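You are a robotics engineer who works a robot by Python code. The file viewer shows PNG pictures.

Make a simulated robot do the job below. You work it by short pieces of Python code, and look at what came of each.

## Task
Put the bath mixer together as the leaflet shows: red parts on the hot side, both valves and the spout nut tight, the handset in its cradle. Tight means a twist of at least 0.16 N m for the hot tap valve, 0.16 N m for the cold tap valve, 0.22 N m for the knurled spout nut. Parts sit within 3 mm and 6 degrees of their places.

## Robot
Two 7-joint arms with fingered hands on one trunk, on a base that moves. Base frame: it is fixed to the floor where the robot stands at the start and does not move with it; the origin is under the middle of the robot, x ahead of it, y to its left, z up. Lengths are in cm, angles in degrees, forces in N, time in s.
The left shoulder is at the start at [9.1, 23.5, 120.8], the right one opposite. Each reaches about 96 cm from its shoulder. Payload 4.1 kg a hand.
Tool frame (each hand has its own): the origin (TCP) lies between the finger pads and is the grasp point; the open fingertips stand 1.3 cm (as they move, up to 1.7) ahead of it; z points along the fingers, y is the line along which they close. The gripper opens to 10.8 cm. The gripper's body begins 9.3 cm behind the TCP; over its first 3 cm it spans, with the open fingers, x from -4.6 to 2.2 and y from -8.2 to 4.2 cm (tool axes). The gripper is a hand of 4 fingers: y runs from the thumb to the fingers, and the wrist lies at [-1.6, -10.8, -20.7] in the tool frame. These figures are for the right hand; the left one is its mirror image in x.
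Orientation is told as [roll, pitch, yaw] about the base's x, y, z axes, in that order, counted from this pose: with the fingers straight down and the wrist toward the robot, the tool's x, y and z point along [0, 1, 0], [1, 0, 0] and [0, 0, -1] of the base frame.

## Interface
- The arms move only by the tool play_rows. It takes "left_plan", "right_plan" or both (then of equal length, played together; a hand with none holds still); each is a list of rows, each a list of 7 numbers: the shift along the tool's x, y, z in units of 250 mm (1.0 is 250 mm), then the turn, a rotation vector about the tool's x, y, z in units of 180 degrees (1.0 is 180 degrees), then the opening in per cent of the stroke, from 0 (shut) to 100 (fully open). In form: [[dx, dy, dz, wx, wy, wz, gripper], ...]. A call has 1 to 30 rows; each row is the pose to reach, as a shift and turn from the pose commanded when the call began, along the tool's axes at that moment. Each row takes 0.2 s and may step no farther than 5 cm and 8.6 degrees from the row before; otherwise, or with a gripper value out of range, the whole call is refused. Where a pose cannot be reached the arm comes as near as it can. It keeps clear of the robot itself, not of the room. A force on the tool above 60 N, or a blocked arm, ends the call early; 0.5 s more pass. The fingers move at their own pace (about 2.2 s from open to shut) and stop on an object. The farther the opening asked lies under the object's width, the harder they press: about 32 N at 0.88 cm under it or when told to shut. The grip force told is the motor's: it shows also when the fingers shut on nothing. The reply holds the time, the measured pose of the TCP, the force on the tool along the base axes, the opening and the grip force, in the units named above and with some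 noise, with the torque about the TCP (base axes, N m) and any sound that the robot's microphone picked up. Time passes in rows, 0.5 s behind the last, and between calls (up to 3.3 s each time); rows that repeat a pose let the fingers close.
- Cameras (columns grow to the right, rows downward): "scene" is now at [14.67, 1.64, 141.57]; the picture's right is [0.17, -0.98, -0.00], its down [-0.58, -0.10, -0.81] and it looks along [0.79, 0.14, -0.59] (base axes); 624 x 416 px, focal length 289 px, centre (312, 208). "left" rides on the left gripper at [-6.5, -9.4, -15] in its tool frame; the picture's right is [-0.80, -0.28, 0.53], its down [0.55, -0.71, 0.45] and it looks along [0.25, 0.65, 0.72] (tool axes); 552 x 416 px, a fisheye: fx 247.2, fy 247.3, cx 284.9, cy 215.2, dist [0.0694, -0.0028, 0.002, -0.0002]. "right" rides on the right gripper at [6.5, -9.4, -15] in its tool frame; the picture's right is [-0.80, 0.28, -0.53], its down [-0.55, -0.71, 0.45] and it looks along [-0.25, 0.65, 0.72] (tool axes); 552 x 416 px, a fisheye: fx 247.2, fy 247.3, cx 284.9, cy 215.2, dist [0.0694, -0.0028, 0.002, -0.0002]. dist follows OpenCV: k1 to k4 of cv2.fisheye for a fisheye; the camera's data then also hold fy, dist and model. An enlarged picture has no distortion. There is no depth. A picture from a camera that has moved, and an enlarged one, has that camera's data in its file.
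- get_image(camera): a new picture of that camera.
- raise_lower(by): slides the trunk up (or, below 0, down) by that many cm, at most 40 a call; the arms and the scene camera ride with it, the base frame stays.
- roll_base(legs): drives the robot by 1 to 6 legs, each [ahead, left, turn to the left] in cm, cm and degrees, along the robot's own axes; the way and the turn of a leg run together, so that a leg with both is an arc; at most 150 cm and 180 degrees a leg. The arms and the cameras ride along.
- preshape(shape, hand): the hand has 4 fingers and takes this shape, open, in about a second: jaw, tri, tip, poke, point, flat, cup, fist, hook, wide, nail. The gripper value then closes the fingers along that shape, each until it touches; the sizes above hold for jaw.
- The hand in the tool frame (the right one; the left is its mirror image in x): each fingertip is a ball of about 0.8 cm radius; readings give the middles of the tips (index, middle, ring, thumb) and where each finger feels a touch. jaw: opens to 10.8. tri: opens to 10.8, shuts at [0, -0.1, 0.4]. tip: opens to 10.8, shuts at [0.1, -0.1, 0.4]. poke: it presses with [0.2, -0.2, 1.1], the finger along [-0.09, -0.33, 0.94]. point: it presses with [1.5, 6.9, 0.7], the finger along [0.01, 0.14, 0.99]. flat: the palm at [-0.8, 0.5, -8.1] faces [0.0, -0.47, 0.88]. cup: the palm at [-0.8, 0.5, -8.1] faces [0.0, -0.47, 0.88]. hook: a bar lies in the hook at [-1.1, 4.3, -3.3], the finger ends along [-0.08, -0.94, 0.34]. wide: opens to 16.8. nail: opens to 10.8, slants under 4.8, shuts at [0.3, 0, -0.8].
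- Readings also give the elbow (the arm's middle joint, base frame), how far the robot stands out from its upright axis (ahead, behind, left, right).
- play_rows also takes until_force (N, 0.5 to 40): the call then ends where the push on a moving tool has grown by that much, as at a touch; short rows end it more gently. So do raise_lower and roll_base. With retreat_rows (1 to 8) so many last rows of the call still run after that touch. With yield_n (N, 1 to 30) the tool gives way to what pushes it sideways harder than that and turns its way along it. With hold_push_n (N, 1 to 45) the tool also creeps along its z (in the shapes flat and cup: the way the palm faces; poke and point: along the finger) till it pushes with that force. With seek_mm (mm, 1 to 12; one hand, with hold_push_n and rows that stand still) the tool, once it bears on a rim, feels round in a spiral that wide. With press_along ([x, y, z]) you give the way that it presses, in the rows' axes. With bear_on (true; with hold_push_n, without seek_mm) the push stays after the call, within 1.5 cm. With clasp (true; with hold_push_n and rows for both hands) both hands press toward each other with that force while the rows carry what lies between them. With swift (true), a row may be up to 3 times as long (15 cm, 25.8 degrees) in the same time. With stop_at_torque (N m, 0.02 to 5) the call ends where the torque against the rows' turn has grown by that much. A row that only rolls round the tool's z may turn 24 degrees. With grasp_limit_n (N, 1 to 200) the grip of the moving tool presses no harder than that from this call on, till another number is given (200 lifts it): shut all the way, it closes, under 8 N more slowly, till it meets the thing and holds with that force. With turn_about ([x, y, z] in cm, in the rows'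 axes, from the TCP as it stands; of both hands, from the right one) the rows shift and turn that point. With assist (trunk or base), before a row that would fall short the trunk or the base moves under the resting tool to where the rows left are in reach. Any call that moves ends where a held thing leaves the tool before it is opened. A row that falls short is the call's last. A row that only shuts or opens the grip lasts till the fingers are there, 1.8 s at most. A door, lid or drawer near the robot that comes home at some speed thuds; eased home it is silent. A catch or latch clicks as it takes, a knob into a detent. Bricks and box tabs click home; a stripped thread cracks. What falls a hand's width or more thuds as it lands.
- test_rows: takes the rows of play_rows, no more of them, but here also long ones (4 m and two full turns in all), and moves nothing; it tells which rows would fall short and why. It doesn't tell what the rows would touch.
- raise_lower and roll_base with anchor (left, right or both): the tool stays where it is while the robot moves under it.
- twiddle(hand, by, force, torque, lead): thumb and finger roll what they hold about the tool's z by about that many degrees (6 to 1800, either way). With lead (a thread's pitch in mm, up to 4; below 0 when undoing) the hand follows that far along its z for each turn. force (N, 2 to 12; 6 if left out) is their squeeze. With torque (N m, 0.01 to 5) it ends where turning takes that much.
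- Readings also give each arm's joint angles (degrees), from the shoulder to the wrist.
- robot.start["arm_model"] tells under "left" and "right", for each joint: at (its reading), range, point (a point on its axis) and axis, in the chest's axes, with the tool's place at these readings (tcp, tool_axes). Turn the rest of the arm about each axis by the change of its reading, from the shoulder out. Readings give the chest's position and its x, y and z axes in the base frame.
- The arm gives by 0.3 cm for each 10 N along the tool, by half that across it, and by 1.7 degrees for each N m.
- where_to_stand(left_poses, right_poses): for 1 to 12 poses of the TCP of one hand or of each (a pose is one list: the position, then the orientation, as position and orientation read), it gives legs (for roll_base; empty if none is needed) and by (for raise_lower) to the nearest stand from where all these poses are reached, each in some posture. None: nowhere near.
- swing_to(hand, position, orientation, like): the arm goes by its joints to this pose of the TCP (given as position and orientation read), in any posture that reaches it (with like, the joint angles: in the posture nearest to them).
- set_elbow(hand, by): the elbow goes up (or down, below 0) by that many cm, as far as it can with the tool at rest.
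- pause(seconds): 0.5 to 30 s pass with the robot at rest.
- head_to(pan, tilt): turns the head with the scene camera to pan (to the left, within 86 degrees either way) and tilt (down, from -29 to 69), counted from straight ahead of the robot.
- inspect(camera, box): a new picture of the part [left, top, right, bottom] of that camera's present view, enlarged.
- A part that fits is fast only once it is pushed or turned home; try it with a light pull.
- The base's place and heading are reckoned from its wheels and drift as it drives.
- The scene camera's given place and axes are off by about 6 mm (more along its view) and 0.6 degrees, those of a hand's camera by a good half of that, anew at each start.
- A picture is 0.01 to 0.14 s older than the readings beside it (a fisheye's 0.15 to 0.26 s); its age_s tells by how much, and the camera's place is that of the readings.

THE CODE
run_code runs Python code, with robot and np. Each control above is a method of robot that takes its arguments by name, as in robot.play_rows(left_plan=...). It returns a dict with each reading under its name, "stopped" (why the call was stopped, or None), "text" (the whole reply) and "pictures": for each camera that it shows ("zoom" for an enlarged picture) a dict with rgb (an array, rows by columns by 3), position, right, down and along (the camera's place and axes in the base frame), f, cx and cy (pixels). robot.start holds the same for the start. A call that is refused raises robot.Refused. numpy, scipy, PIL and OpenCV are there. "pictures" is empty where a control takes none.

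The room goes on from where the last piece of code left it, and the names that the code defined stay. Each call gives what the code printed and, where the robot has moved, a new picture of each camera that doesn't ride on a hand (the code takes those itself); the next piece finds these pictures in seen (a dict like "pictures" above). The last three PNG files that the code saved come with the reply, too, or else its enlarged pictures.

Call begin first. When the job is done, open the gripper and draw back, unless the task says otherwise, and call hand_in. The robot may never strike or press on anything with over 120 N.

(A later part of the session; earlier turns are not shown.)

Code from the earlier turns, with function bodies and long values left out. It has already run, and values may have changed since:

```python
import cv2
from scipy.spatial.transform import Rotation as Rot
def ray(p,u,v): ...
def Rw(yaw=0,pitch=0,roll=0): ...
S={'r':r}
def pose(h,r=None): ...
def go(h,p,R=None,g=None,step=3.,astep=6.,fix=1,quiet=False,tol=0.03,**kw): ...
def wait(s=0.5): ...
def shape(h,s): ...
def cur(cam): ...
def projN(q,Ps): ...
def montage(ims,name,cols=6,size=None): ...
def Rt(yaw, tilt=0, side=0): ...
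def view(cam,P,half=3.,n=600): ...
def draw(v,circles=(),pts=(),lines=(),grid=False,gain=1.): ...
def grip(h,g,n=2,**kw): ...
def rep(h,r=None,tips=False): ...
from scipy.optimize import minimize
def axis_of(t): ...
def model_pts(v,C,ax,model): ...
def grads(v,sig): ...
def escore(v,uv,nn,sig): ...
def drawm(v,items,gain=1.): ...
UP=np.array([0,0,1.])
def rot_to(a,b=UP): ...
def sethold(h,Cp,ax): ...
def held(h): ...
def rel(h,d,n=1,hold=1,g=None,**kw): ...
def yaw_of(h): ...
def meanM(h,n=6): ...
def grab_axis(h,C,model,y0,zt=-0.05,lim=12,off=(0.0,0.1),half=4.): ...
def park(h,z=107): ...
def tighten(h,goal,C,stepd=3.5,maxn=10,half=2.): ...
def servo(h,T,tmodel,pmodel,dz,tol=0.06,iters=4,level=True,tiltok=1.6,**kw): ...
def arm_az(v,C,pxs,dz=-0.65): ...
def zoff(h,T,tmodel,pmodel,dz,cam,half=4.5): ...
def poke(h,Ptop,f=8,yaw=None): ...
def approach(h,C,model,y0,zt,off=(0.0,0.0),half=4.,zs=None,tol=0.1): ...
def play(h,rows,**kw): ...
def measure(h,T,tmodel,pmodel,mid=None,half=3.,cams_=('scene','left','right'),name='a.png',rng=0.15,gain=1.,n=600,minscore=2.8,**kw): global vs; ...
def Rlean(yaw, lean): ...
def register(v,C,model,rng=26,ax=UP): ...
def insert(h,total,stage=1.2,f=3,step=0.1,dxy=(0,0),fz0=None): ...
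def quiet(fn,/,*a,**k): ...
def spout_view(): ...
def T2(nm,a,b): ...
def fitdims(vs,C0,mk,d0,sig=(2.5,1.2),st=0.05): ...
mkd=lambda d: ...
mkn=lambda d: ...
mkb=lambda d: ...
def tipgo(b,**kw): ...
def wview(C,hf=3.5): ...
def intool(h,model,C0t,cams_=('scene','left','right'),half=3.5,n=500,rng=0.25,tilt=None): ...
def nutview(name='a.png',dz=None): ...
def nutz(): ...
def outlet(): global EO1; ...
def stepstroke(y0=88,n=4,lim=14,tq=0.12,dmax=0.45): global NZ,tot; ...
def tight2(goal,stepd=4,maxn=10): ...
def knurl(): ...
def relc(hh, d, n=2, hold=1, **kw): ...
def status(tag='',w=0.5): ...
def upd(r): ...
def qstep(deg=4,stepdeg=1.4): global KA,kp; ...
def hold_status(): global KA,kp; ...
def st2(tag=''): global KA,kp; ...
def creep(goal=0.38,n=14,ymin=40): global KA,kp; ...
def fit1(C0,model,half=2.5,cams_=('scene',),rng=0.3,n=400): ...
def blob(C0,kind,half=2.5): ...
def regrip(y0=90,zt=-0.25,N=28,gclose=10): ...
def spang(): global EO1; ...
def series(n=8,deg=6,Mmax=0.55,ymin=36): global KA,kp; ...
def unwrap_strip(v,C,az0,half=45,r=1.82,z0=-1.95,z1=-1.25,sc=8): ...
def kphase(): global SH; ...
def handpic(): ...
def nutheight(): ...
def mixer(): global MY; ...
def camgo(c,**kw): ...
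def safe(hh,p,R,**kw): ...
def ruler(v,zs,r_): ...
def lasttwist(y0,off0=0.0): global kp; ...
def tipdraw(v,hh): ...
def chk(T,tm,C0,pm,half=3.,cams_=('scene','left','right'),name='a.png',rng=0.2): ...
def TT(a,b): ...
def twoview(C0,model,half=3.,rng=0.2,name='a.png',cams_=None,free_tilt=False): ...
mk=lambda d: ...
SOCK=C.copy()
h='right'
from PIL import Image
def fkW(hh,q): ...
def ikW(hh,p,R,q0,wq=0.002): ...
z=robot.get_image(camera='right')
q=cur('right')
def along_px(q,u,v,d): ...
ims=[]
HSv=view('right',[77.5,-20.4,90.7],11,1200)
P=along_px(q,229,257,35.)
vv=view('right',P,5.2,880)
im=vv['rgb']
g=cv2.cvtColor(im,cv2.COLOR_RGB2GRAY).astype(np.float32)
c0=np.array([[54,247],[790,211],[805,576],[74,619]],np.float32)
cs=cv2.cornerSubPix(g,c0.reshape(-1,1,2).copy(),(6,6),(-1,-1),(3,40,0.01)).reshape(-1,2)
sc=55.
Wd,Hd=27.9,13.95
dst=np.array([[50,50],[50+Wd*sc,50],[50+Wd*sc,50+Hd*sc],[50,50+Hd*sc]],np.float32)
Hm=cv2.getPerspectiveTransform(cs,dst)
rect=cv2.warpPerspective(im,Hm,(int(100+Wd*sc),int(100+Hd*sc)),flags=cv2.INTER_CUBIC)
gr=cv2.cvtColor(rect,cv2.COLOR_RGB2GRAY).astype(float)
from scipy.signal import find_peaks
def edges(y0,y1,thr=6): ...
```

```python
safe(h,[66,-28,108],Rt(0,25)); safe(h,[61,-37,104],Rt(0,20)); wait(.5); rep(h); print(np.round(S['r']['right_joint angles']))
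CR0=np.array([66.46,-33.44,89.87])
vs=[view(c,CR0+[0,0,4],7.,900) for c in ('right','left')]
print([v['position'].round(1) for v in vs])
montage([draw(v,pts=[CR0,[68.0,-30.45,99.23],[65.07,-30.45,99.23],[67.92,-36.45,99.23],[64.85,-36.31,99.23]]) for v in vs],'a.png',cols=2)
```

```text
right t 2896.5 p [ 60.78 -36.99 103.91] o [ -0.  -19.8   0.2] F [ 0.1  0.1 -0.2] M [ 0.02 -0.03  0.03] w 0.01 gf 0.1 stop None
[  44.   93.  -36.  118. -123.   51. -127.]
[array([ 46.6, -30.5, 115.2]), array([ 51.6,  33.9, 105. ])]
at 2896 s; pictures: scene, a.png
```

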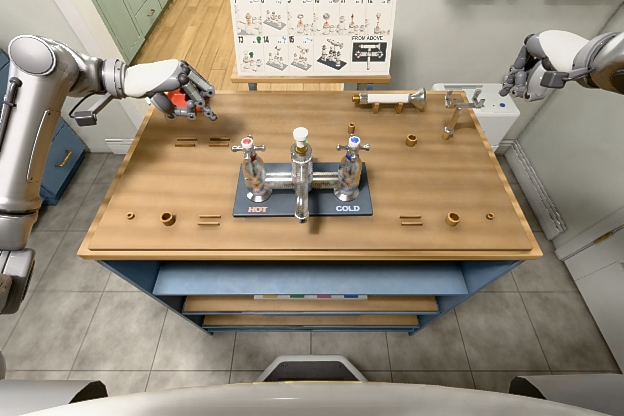

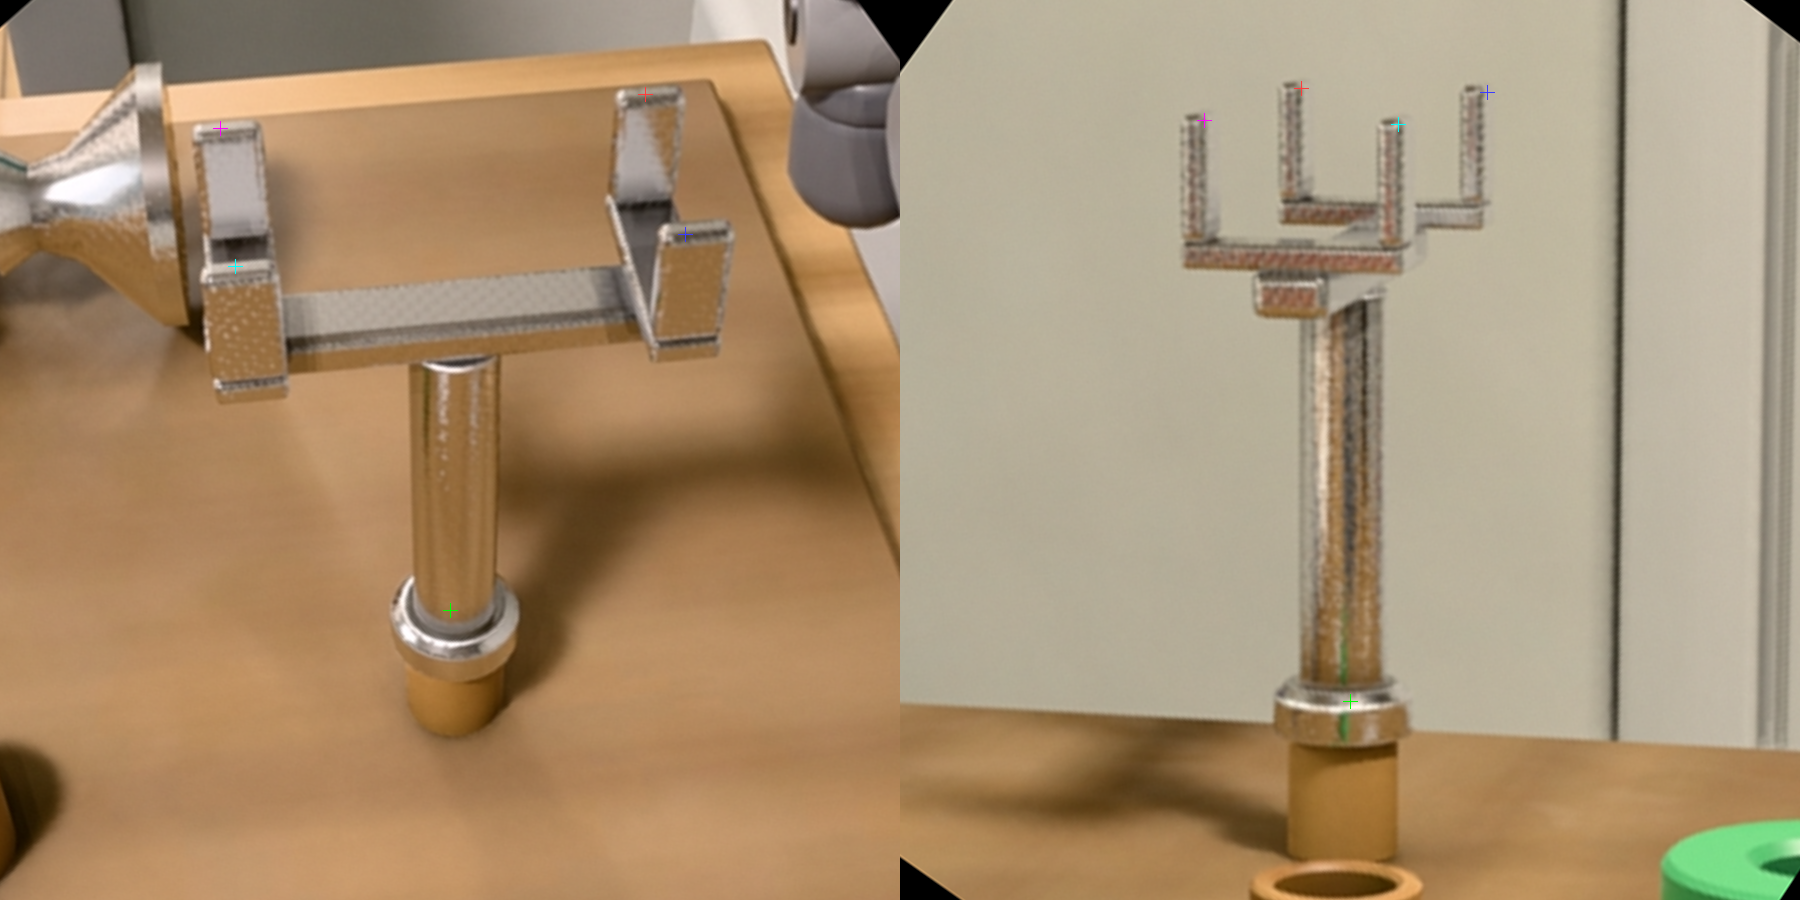

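```python
def crad(d):
    rc,hc,rs,zb0,zb1,zt,bw=d
    lathe=[('side',rc,0.1,hc-0.05),('near',rc-0.02,0.02,0),('side',rs,1.3,zb0-0.9)]
    boxes=[(-bw,bw,-3.5,3.5,zb0,zb1)]
    for sy in(-3,3):
        boxes.append((-1.7,1.7,sy-.5,sy+.5,zb1,zb1+0.4))
        for sx in(-1.5,1.5): boxes.append((sx-.2,sx+.2,sy-.5,sy+.5,zb1+0.4,zt))
    return lathe,boxes
def Rcr(t,yaw): return rot_to(axis_of(t)).T@Rot.from_euler('z',yaw,degrees=True).as_matrix()
def box_samples(v,C,Rm,boxes,den=12):
    e=Rm.T@(v['position']-C); Ps=[];Ts=[]; B=np.array(boxes,float).reshape(-1,3,2)
    for b in B:
        vis=[[e[k]<b[k,0],e[k]>b[k,1]] for k in range(3)]
        for k in range(3):
            i,j=[a for a in range(3) if a!=k]
            for si in(0,1):
                for sj in(0,1):
                    if vis[i][si]!=vis[j][sj]:
                        L=b[k,1]-b[k,0]; m=max(2,int((L-0.2)*den)); p=np.zeros((m,3)); p[:,k]=np.linspace(b[k,0]+.1,b[k,1]-.1,m); p[:,i]=b[i,si]; p[:,j]=b[j,sj]
                        Ps.append(p); Ts.append(np.tile(np.eye(3)[k],(m,1)))
    Ps=np.vstack(Ps);Ts=np.vstack(Ts); D=e-Ps; D/=np.linalg.norm(D,axis=1)[:,None]; ok=np.ones(len(Ps),bool)
    for b in B:
        bb=b+np.array([0.02,-0.02]); t0=(bb[:,0]-Ps)/D; t1=(bb[:,1]-Ps)/D
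        ok&=~(np.maximum(np.minimum(t0,t1).max(1),0)<np.maximum(t0,t1).min(1))
    # drop edges where boxes join
    for n_,b in enumerate(B):
        ins=np.array([((Ps>=x[:,0]-1e-6)&(Ps<=x[:,1]+1e-6)).all(1) for x in B]).sum(0)
    ok&=ins<2
    return Ps[ok],Ts[ok]
def cr_pts(v,x,mdl,smp=None,parts='lb'):
    C=x[:3]; Rm=Rcr(x[3:5],x[5]); uv=[];nn=[]
    if 'l' in parts:
        a,b=model_pts(v,C,Rm[:,2],mdl[0]); uv.append(a); nn.append(b)
    if 'b' in parts:
        Ps,Ts=smp if smp is not None else box_samples(v,C,Rm,mdl[1]); W_=C+Ps@Rm.T; a=projN(v,W_); t=projN(v,W_+0.01*Ts@Rm.T)-a; t/=np.linalg.norm(t,axis=1)[:,None]
        uv.append(a); nn.append(np.stack([-t[:,1],t[:,0]],1))
    return np.vstack(uv),np.vstack(nn)
def cr_draw(v,x,mdl,extra=(),gain=1.):
    im=drawm(v,list(extra),gain)
    for u in cr_pts(v,x,mdl)[0][::2]: cv2.circle(im,(int(round(u[0]*16)),int(round(u[1]*16))),16,(255,0,255),-1,cv2.LINE_AA,4)
    return im
print(rot_to(axis_of([0.1,0]))@axis_of([0.1,0]))
vs=[view(c,CR0+[0,0,4],7.,900) for c in ('right','left','scene')]
x0=np.array([66.5,-33.5,89.2,0,0,0.]); d0=np.array([1.07,0.6,0.65,7.0,7.7,10.0,0.5])
montage([cr_draw(v,x0,crad(d0)) for v in vs[:2]],'a.png',cols=2)
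```

```text
[-0.  0.  1.]
at 2896 s; pictures: a.png
```

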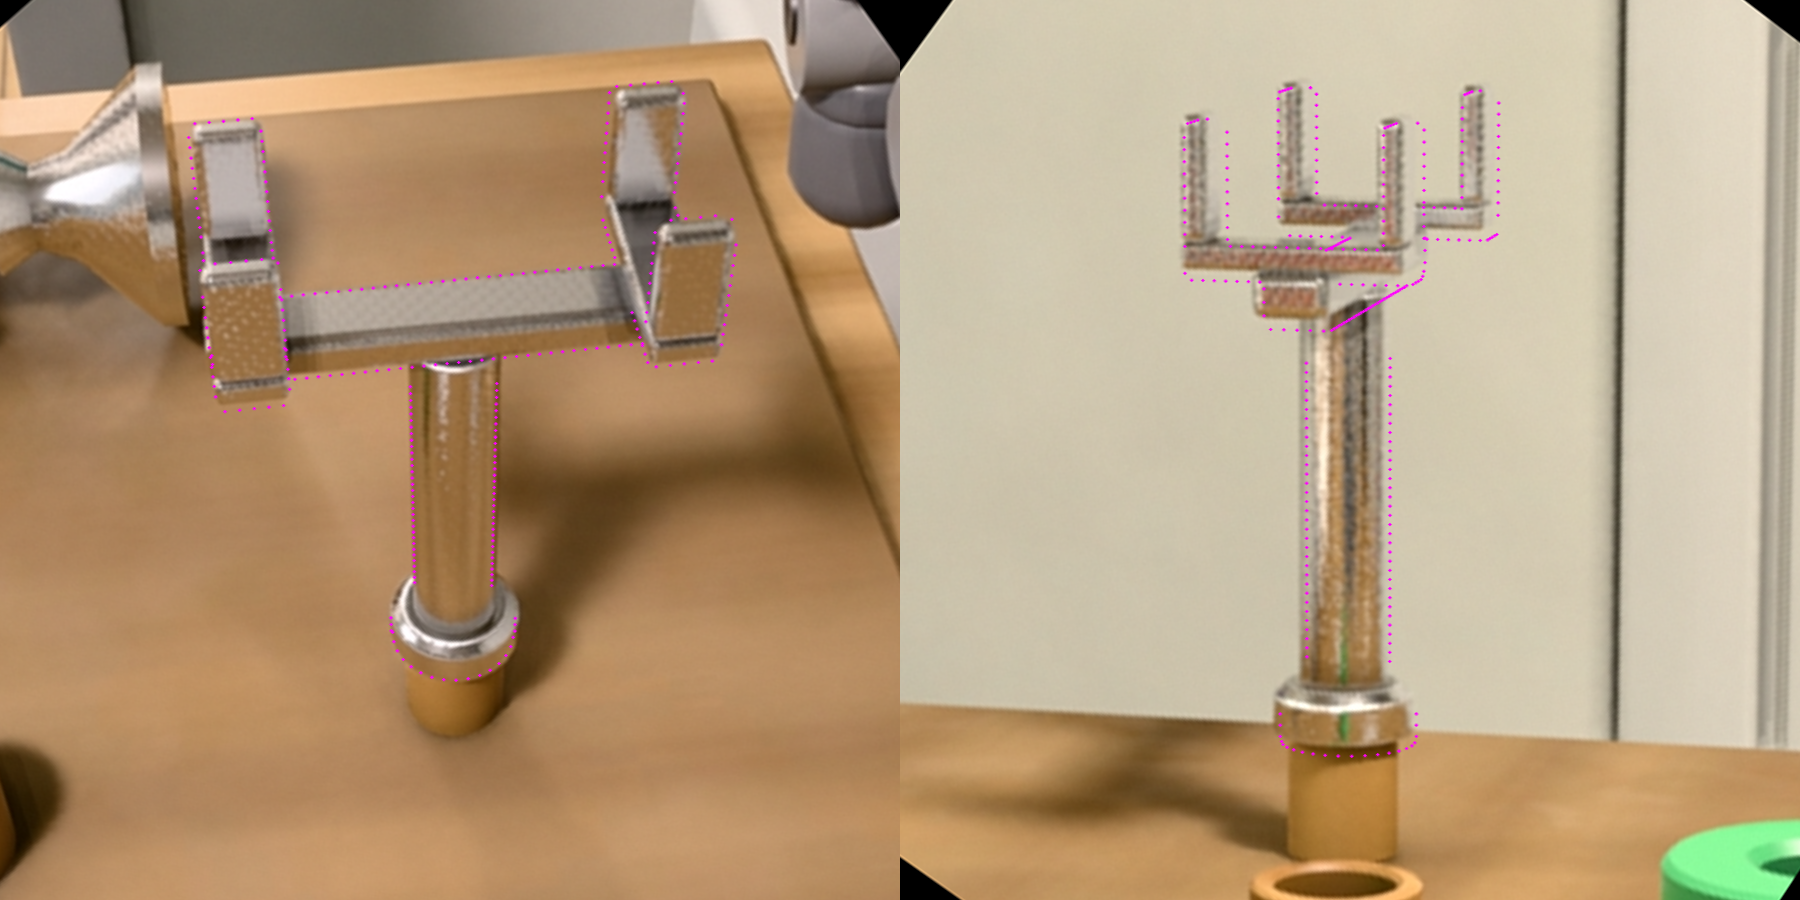

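```python
def crad(d):
    rc,hc,rs,zb0,zb1,zt,bw=d; e=0.03
    lathe=[('side',rc,0.1,hc-0.05),('near',rc-0.02,0.02,0),('side',rs,1.3,zb0-0.9)]
    boxes=[(-bw,bw,-3.5,3.5,zb0,zb1)]
    for sy in(-3,3):
        boxes.append((-1.7+e,1.7-e,sy-.5+e,sy+.5-e,zb1,zb1+0.4))
        for sx in(-1.5,1.5): boxes.append((sx-.2+e,sx+.2-e,sy-.5+e,sy+.5-e,zb1+0.4,zt))
    return lathe,boxes
def cost(y,sig):
    x=y[:6]; m=crad(y[6:13]); s=0
    for k,v in enumerate(vs[:2]):
        uv,nn=cr_pts(v,x,m); s+=escore(v,uv+(y[13:15]*64 if k==1 else 0),nn,sig)
    return -s/2+0.3*np.sum(y[13:15]**2)
y=np.r_[66.5,-33.5,89.25,0,0,0, 1.07,0.6,0.65,7.0,7.7,9.9,0.5, -0.1,-0.1]
st=np.r_[.05,.05,.05,.005,.005,1., .03,.05,.03,.05,.05,.05,.03,.05,.05]
import time; t0=time.time()
for sig in (3.,1.5):
    r=minimize(cost,y,args=(sig,),method='Nelder-Mead',options=dict(initial_simplex=y+np.vstack([np.zeros(15),np.diag(st)]),maxfev=900,xatol=.002,fatol=1e-3)); y=r.x
    print(y.round(3),r.fun,time.time()-t0)
vs[1]['cx']+=y[13]*64; vs[1]['cy']+=y[14]*64
CRD=crad(y[6:13]); XCR=y[:6].copy()
montage([cr_draw(v,XCR,CRD) for v in vs[:2]],'a.png',cols=2)
```

```text
[ 66.48  -33.48   89.262   0.002  -0.003   0.127   1.09    0.603   0.648   7.003   7.688   9.954   0.475  -0.127  -0.1  ] -4.052199747175551 18.27707839012146
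[ 66.492 -33.486  89.253  -0.002  -0.001  -0.61    1.131   0.589   0.655   7.006   7.706   9.952   0.475  -0.118  -0.105] -3.915905178946084 39.41542935371399
at 2896 s; pictures: a.png
```

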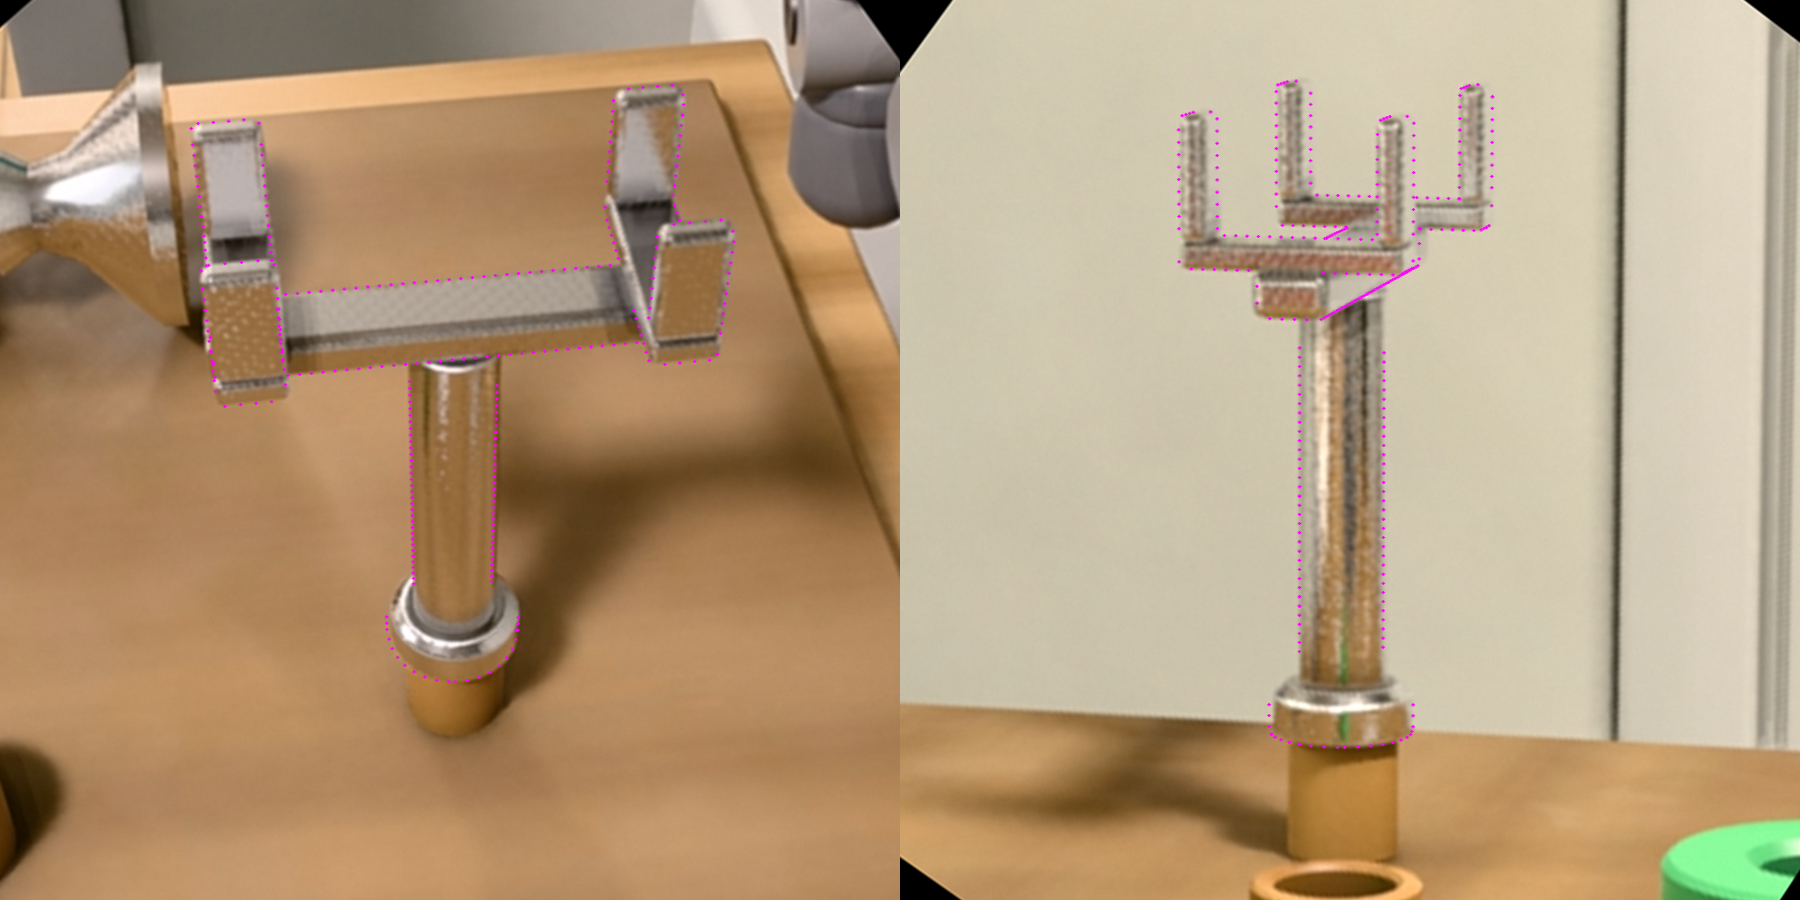

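```python
CRD=crad([1.08,0.6,0.65,7.0,7.7,9.95,0.48])
def cr_fit(vs,x0,mdl,free=(1,1,1,1,1,1),rng=0.12,starts=3,parts='lb',piv=0.):
    # piv: height along the axis about which tilts are taken
    x0=np.array(x0,float); sc=np.array([1,1,1,.12,.12,12.])*np.array(free); idx=sc>0; n=idx.sum(); rs=np.random.RandomState(0)
    smp=[box_samples(v,x0[:3],Rcr(x0[3:5],x0[5]),mdl[1]) if 'b' in parts else None for v in vs]
    def mk(y):
        x=x0.copy(); x[idx]+=y*sc[idx]; x[:3]-=piv*(axis_of(x[3:5])-axis_of(x0[3:5])); return x
    def cost(y,sig): 
        x=mk(y); return -sum(escore(v,*cr_pts(v,x,mdl,s,parts),sig) for v,s in zip(vs,smp))/len(vs)
    cand=sorted([(cost(y,3.),tuple(y)) for y in np.vstack([np.zeros(n),rs.randn(400,n)*rng*.6])])[:starts]; out=[]
    for _,y in cand:
        y=np.array(y)
        for sig,st in((3.,.06),(1.3,.025)):
            s=minimize(cost,y,args=(sig,),method='Nelder-Mead',options=dict(initial_simplex=y+np.vstack([np.zeros(n),np.eye(n)*st]),xatol=.002,fatol=1e-3,maxfev=350)); y=s.x
        out.append((s.fun,tuple(y)))
    f,y=min(out); return mk(np.array(y)),-f
safe(h,[62,-35,108],Rw(0)); shape(h,'tri'); grip(h,40,n=3)
GP=np.array([XCR[0],XCR[1]-0.05,97.02])
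safe(h,GP+[0,0,8],Rw(0)); go(h,GP+[0,0,3.6],Rw(0),step=1.5,until_force=4); wait(.5)
print(S['r']['right_fingertips'], np.round(S['r']['right_joint angles']))
v=view(h,XCR[:3]+[0,0,6],6.,800); x1,f=cr_fit([v],XCR,CRD,free=(1,1,0,0,0,1),rng=0.25); p,R=pose(h); print(x1.round(2),f,'in tool',(R.T@(x1[:3]+[0,0,7.35]-p)).round(2))
v2=view('left',XCR[:3]+[0,0,8],6.,800)
montage([cr_draw(v,x1,CRD),cr_draw(v2,x1,CRD)],'a.png',cols=2)
```

```text
right t 2905.6 p [ 66.26 -33.49 100.64] o [ 0.   0.  -0.1] F [-0.2  0.1 -0.7] M [ 0.02 -0.   -0.01] w 4.37 gf 0.0 stop None
[[0.93, 2.87, 0.51], [-0.89, 2.95, 0.4], [-2.69, -0.78, -5.97], [-0.2, -3.01, 0.31]] [  59.   74.  -44.   97. -112.   70. -144.]
[ 66.58 -33.54  89.25  -0.    -0.    -1.27] 3.2213048456639597 in tool [-0.06  0.31  4.04]
at 2906 s; pictures: scene, a.png
```

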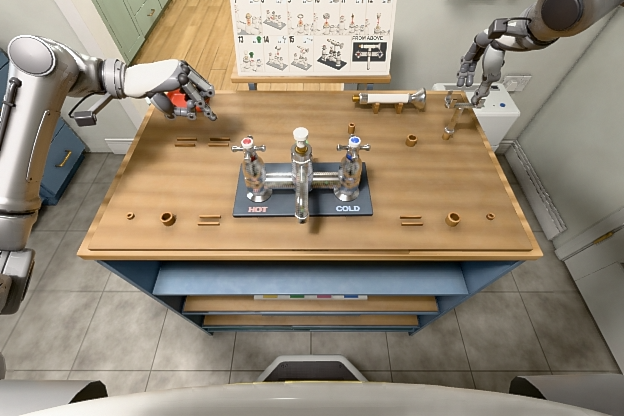

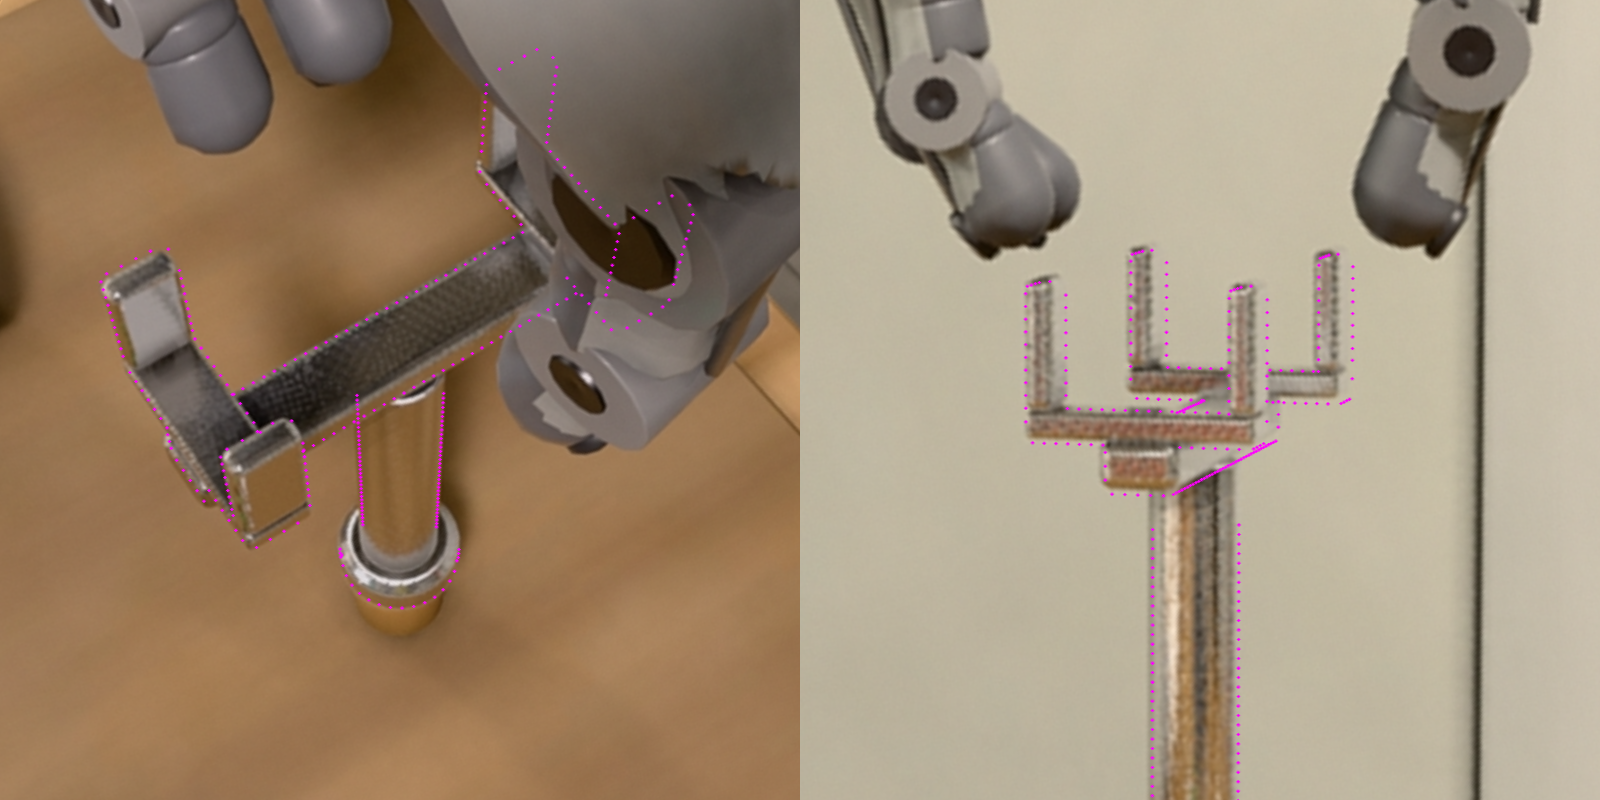

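```python
r=rel(h,[0.28,-0.05,97.02-pose(h)[0][2]],n=8,until_force=2.5); wait(.5); rep(h,r)
def crc():
    v=view(h,XCR[:3]+[0,0,6],6.,800); x1,f=cr_fit([v],XCR,CRD,free=(1,1,0,0,0,1),rng=0.25); p,R=pose(h); loc=R.T@(x1[:3]+[0,0,7.35]-p); print(x1.round(2),round(f,2),'in tool',loc.round(2)); return v,x1,loc
v,x1,loc=crc()
v2=view('left',XCR[:3]+[0,0,8],5.,800)
montage([cr_draw(v,x1,CRD),tipdraw(v2,h)],'a.png',cols=2)
```

```text
right t 2908.3 p [ 66.64 -33.61  96.99] o [ 0.   0.  -0.1] F [ 0.6 -0.3  0.2] M [ 0.01 -0.02 -0.01] w 4.37 gf 0.1 stop None
[ 66.5  -33.62  89.25  -0.    -0.    -1.55] 3.26 in tool [-0.02 -0.15  0.4 ]
at 2909 s; pictures: scene, a.png
```

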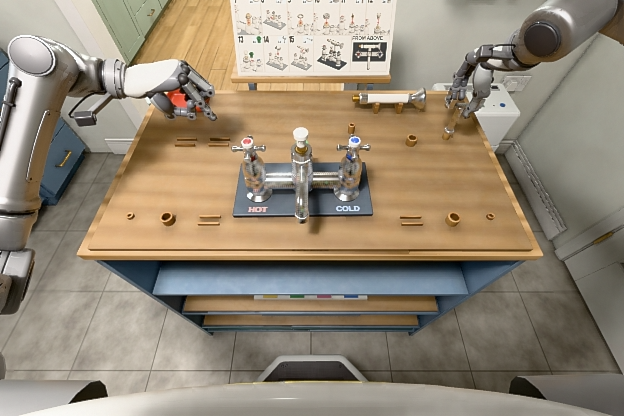

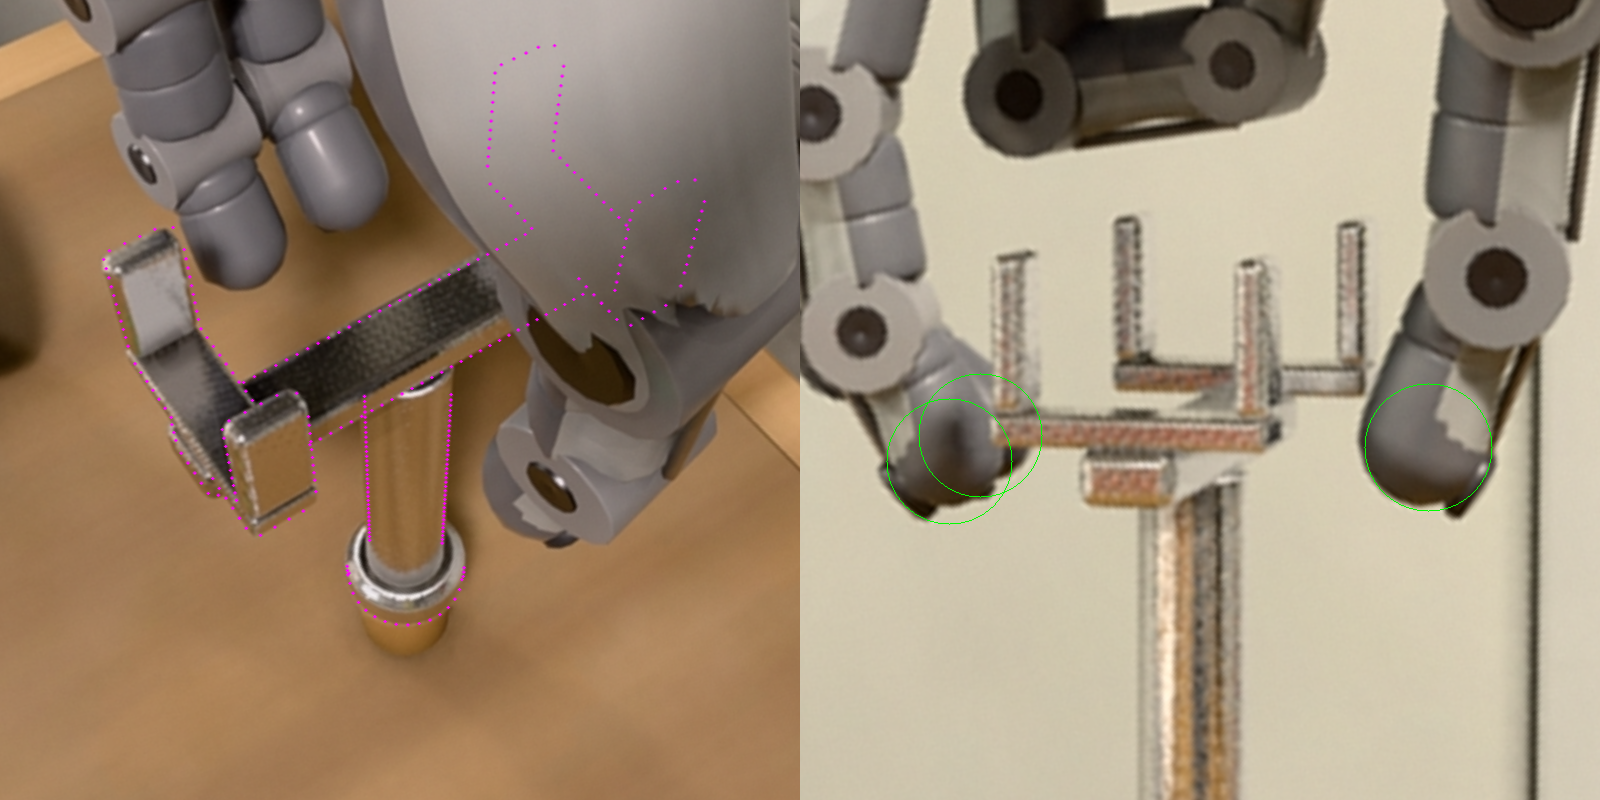

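```python
rel(h,[-0.04,0,-0.06]); 
r=grip(h,16,n=2,grasp_limit_n=5); r=grip(h,3,n=5,grasp_limit_n=5); wait(.5); rep(h)
r=grip(h,3,n=3,grasp_limit_n=10); wait(.5); rep(h); print(S['r']['right_fingertips'])
v=view(h,XCR[:3]+[0,0,5],6.,800); v2=view('left',XCR[:3]+[0,0,5],6.,800)
montage([cr_draw(v,x1,CRD),tipdraw(v2,h)],'a.png',cols=2)
```

```text
right t 2913.4 p [ 66.57 -33.58  96.77] o [ 0.   0.  -0.1] F [ 0.1 -0.2  0.6] M [ 0.02  0.01 -0.01] w 0.65 gf 4.5 stop None
    | right_touch: [[1.05, 0.49, 0.43], [-0.85, 0.51, 0.48], -, [-0.03, -0.77, 0.64]]
right t 2915.0 p [ 66.57 -33.59  96.75] o [ 0.   0.  -0.1] F [-0.4  0.   0.2] M [ 0.02 -0.    0.01] w 0.67 gf 10.3 stop None
    | right_touch: [[0.96, 0.52, 0.43], [-0.9, 0.56, 0.52], -, [-0.04, -0.65, 0.39]]
[[0.99, 1.14, 0.37], [-0.91, 0.96, 0.43], [-2.66, -0.52, -7.08], [0.0, -1.26, 0.35]]
at 2915 s; pictures: scene, a.png
```

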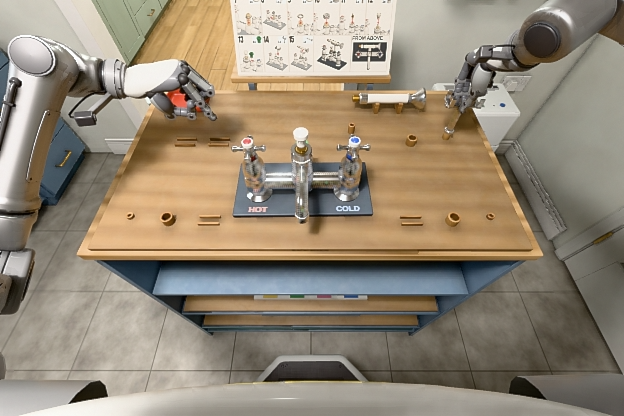

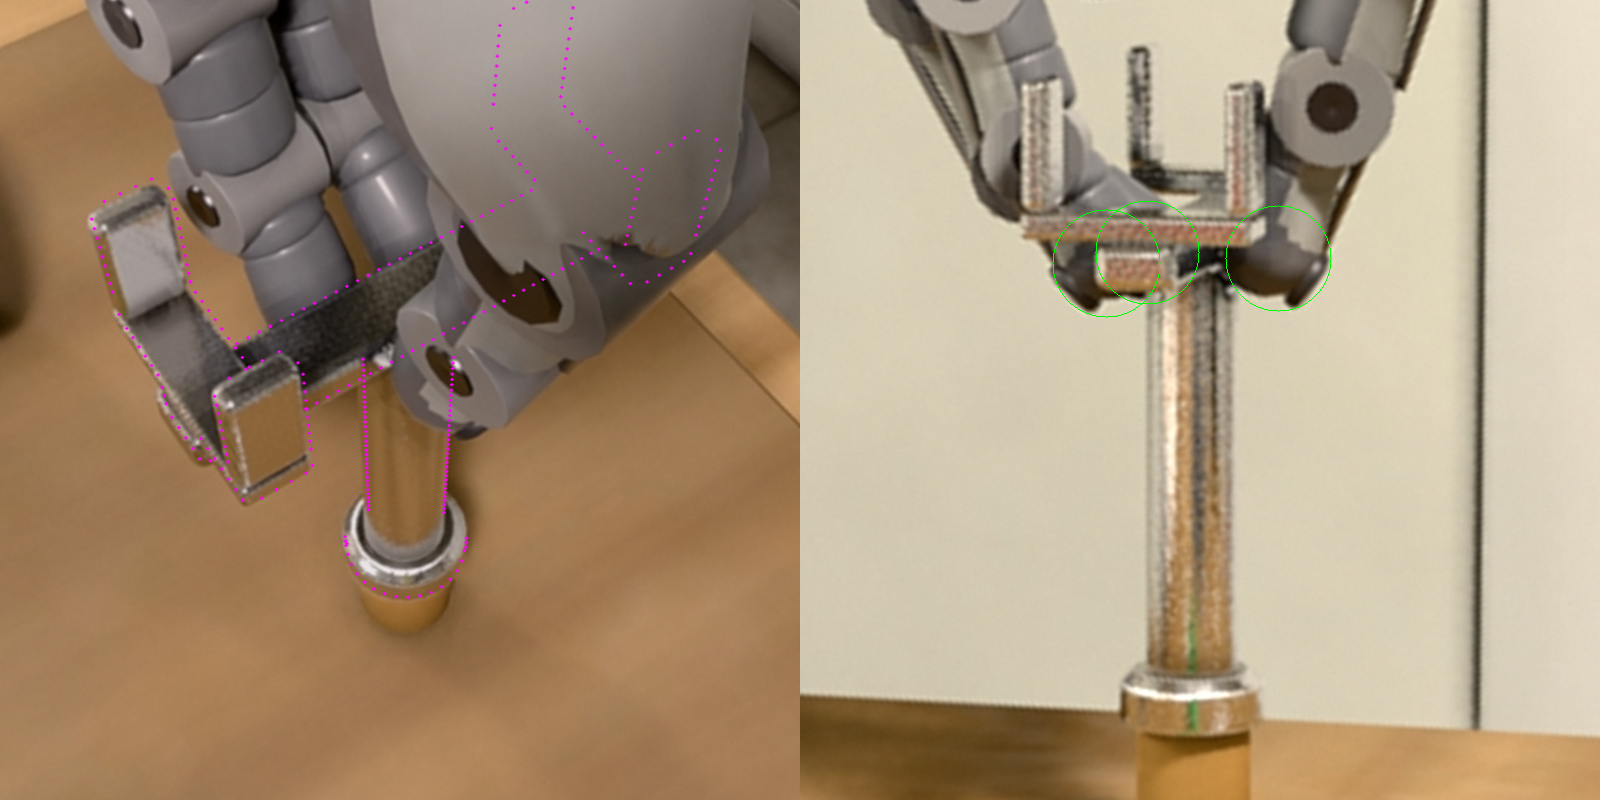

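```python
sethold(h,np.array([66.5,-33.6,89.26]),UP)
r=rel(h,[0,0,1.0],n=5,until_force=6); wait(.5); rep(h,r)
if not r.get('stopped'):
    r=rel(h,[0,0,3.5],n=7,until_force=6); wait(.5); rep(h,r)
Cp,ax=held(h)
vs=[view(c,Cp+[0,0,3.5],7.,900) for c in ('right','left')]
vs[1]['cx']+=y[13]*64; vs[1]['cy']+=y[14]*64
x2,f=cr_fit(vs,np.r_[Cp,0,0,0],CRD,piv=7.3); print(x2.round(3),f,np.degrees(x2[3:5]))
montage([cr_draw(v,x2,CRD) for v in vs],'a.png',cols=2)
```

```text
right t 2916.7 p [ 66.51 -33.55  97.82] o [ 0.   0.  -0.1] F [-0.1 -0.2 -1.8] M [ 0.02  0.02 -0.03] w 0.63 gf 10.4 stop None
    | right_touch: [[0.85, 0.42, 0.51], [-0.86, 0.52, 0.5], -, [0.02, -0.7, 0.35]]
right t 2919.4 p [ 66.69 -33.65 101.37] o [ 0.   0.  -0.1] F [-0.2  0.4 -1.2] M [ 0.01 -0.01 -0.02] w 0.71 gf 10.1 stop None
    | right_touch: [[0.94, 0.48, 0.37], [-0.91, 0.47, 0.51], -, [0.02, -0.67, 0.37]]
[ 66.593 -33.573  93.72   -0.003  -0.014   0.633] 3.2322697777384906 [-0.153 -0.792]
at 2920 s; pictures: scene, a.png
```

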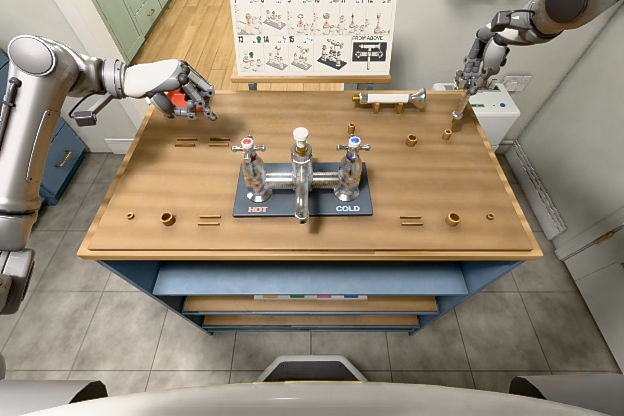

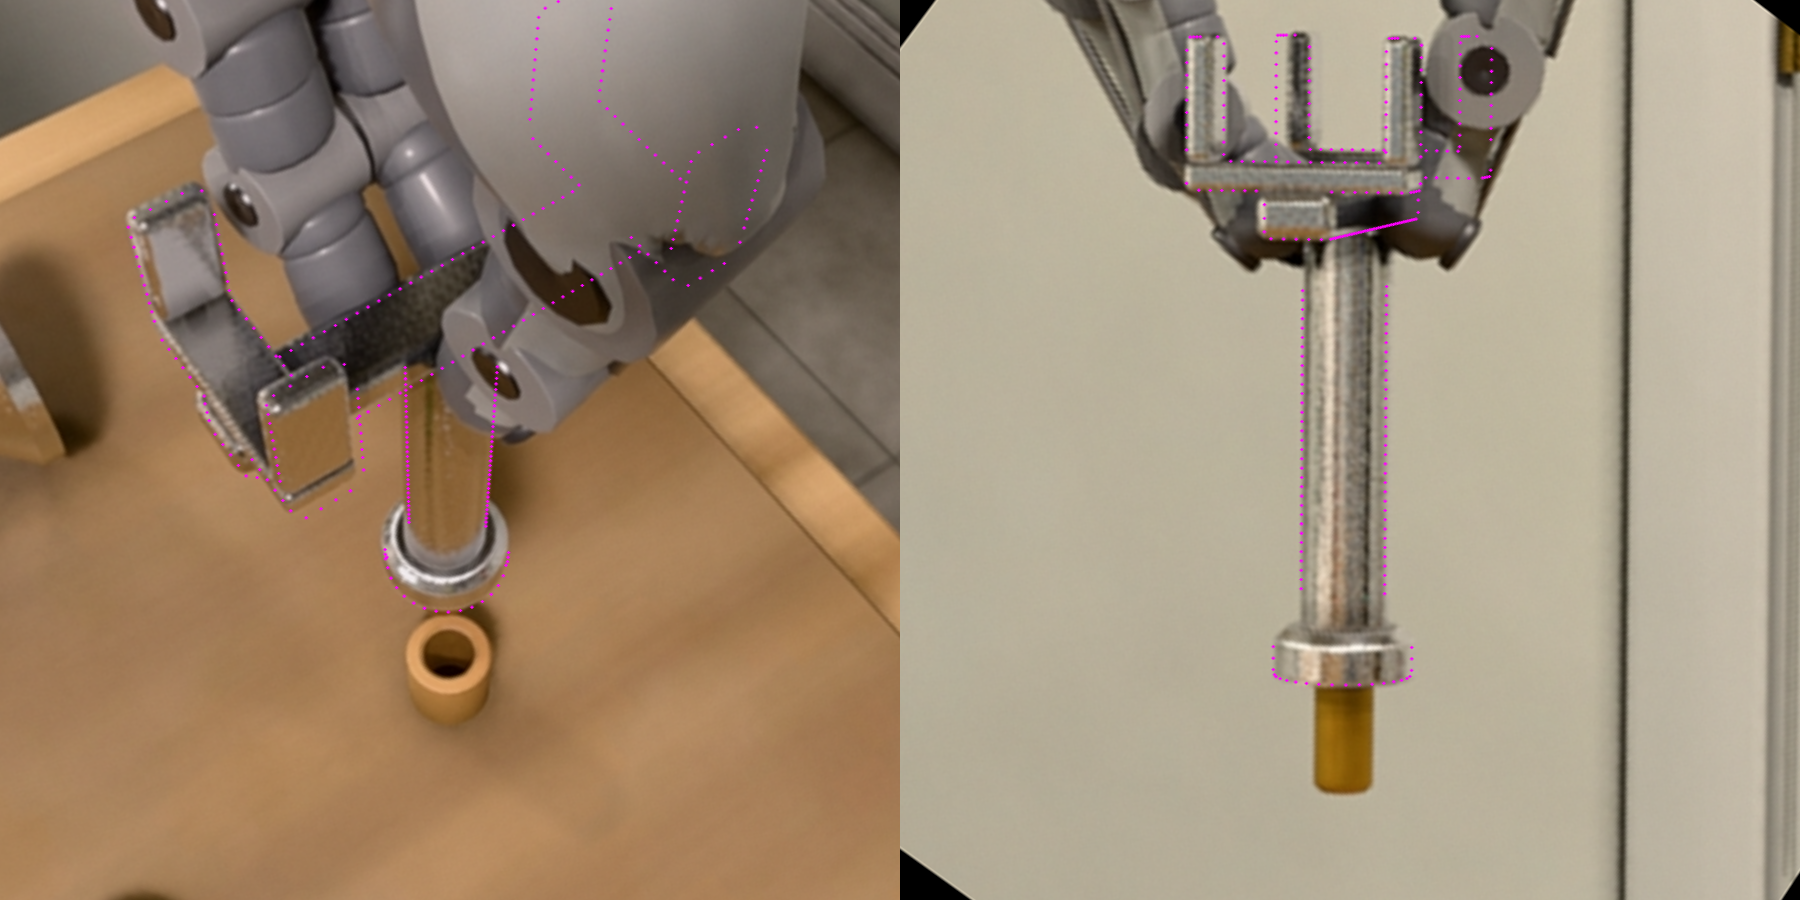

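```python
CRD=(CRD[0]+[('side',0.45,-1.7,-0.15),('near',0.41,-1.8,0)],CRD[1])
sethold(h,x2[:3],axis_of(x2[3:5]))
BT=SOCK+[-0.02,0.05,0.71]
BTM=[('rim',0.52,-0.1,0),('far',1.22,-0.04,0),('near',1.22,-0.05,0),('side',1.24,-0.66,-0.1),('near',1.24,-0.74,0),('side',1.245,-2.7,-0.95)]
R=Rw(0.4)
safe(h,[65,-30,110],R,step=2.); safe(h,[61,-8,110],R,step=2.5); safe(h,[57,1.2,110],R,step=2.)
wait(.5); rep(h); print(np.round(S['r']['right_joint angles']))
Cp,ax=held(h); p,R=pose(h)
go(h,p+(BT+[0,0,3.0]-Cp),R,step=0.8,until_force=3); wait(.5)
def crmeas(name='a.png',half=6.5,cams_=('left','right'),parts='l',free=(1,1,1,1,1,0),rng=0.15,reg=True):
    global vs,XH
    Cp,ax=held(h); mid=(BT+Cp)/2+[0,0,2.2]
    vs=[view(c,mid,half,900) for c in cams_]
    regs=[register(v,BT,BTM) for v in vs] if reg else []
    x,f=cr_fit(vs,np.r_[Cp,ax[:2]/ax[2],XH[5]],CRD,free=free,parts=parts,rng=rng,piv=4.); XH=x
    tip=x[:3]-1.8*axis_of(x[3:5])
    print('reg',[(tuple(float(a_) for a_ in a),float(b)) for a,b in regs],'pred',(Cp-BT).round(2),'collar',(x[:3]-BT).round(3),'tip',(tip-BT).round(3),'tilt',np.degrees(x[3:5]).round(1),'yaw',round(x[5],1),'score',round(f,2))
    montage([cr_draw(v,x,CRD,[(BT,UP,BTM)]) for v in vs],name,cols=2); sethold(h,x[:3],axis_of(x[3:5])); return x,tip
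XH=x2.copy(); x,tip=crmeas()
```

```text
right t 2926.5 p [ 57.12   1.08 110.05] o [-0.1 -0.4  0.4] F [ 0.   0.1 -1.7] M [-0.01  0.02 -0.05] w 0.65 gf 10.4 stop None
    | right_touch: [[1.02, 0.56, 0.43], [-0.85, 0.47, 0.47], -, [-0.05, -0.61, 0.44]]
[  91.   38.  -56.  104. -116.  100. -102.]
right t 2929.3 p [ 55.14   1.19 106.88] o [-0.1 -0.4  0.4] F [ 0.8  0.2 -0.6] M [ 0.04 -0.01  0.  ] w 0.75 gf 9.8 stop None
    | right_touch: [[0.98, 0.51, 0.33], [-0.87, 0.49, 0.56], -, [0.02, -0.75, 0.4]]
reg [((-1.1, -16.5), 4.57), ((0.4, -2.5), 4.13)] pred [-0.01 -0.01  2.76] collar [-0.002  0.11   2.694] tip [0.036 0.106 0.895] tilt [-1.2  0.1] yaw 0.6 score 4.62
at 2930 s; pictures: scene, a.png
```

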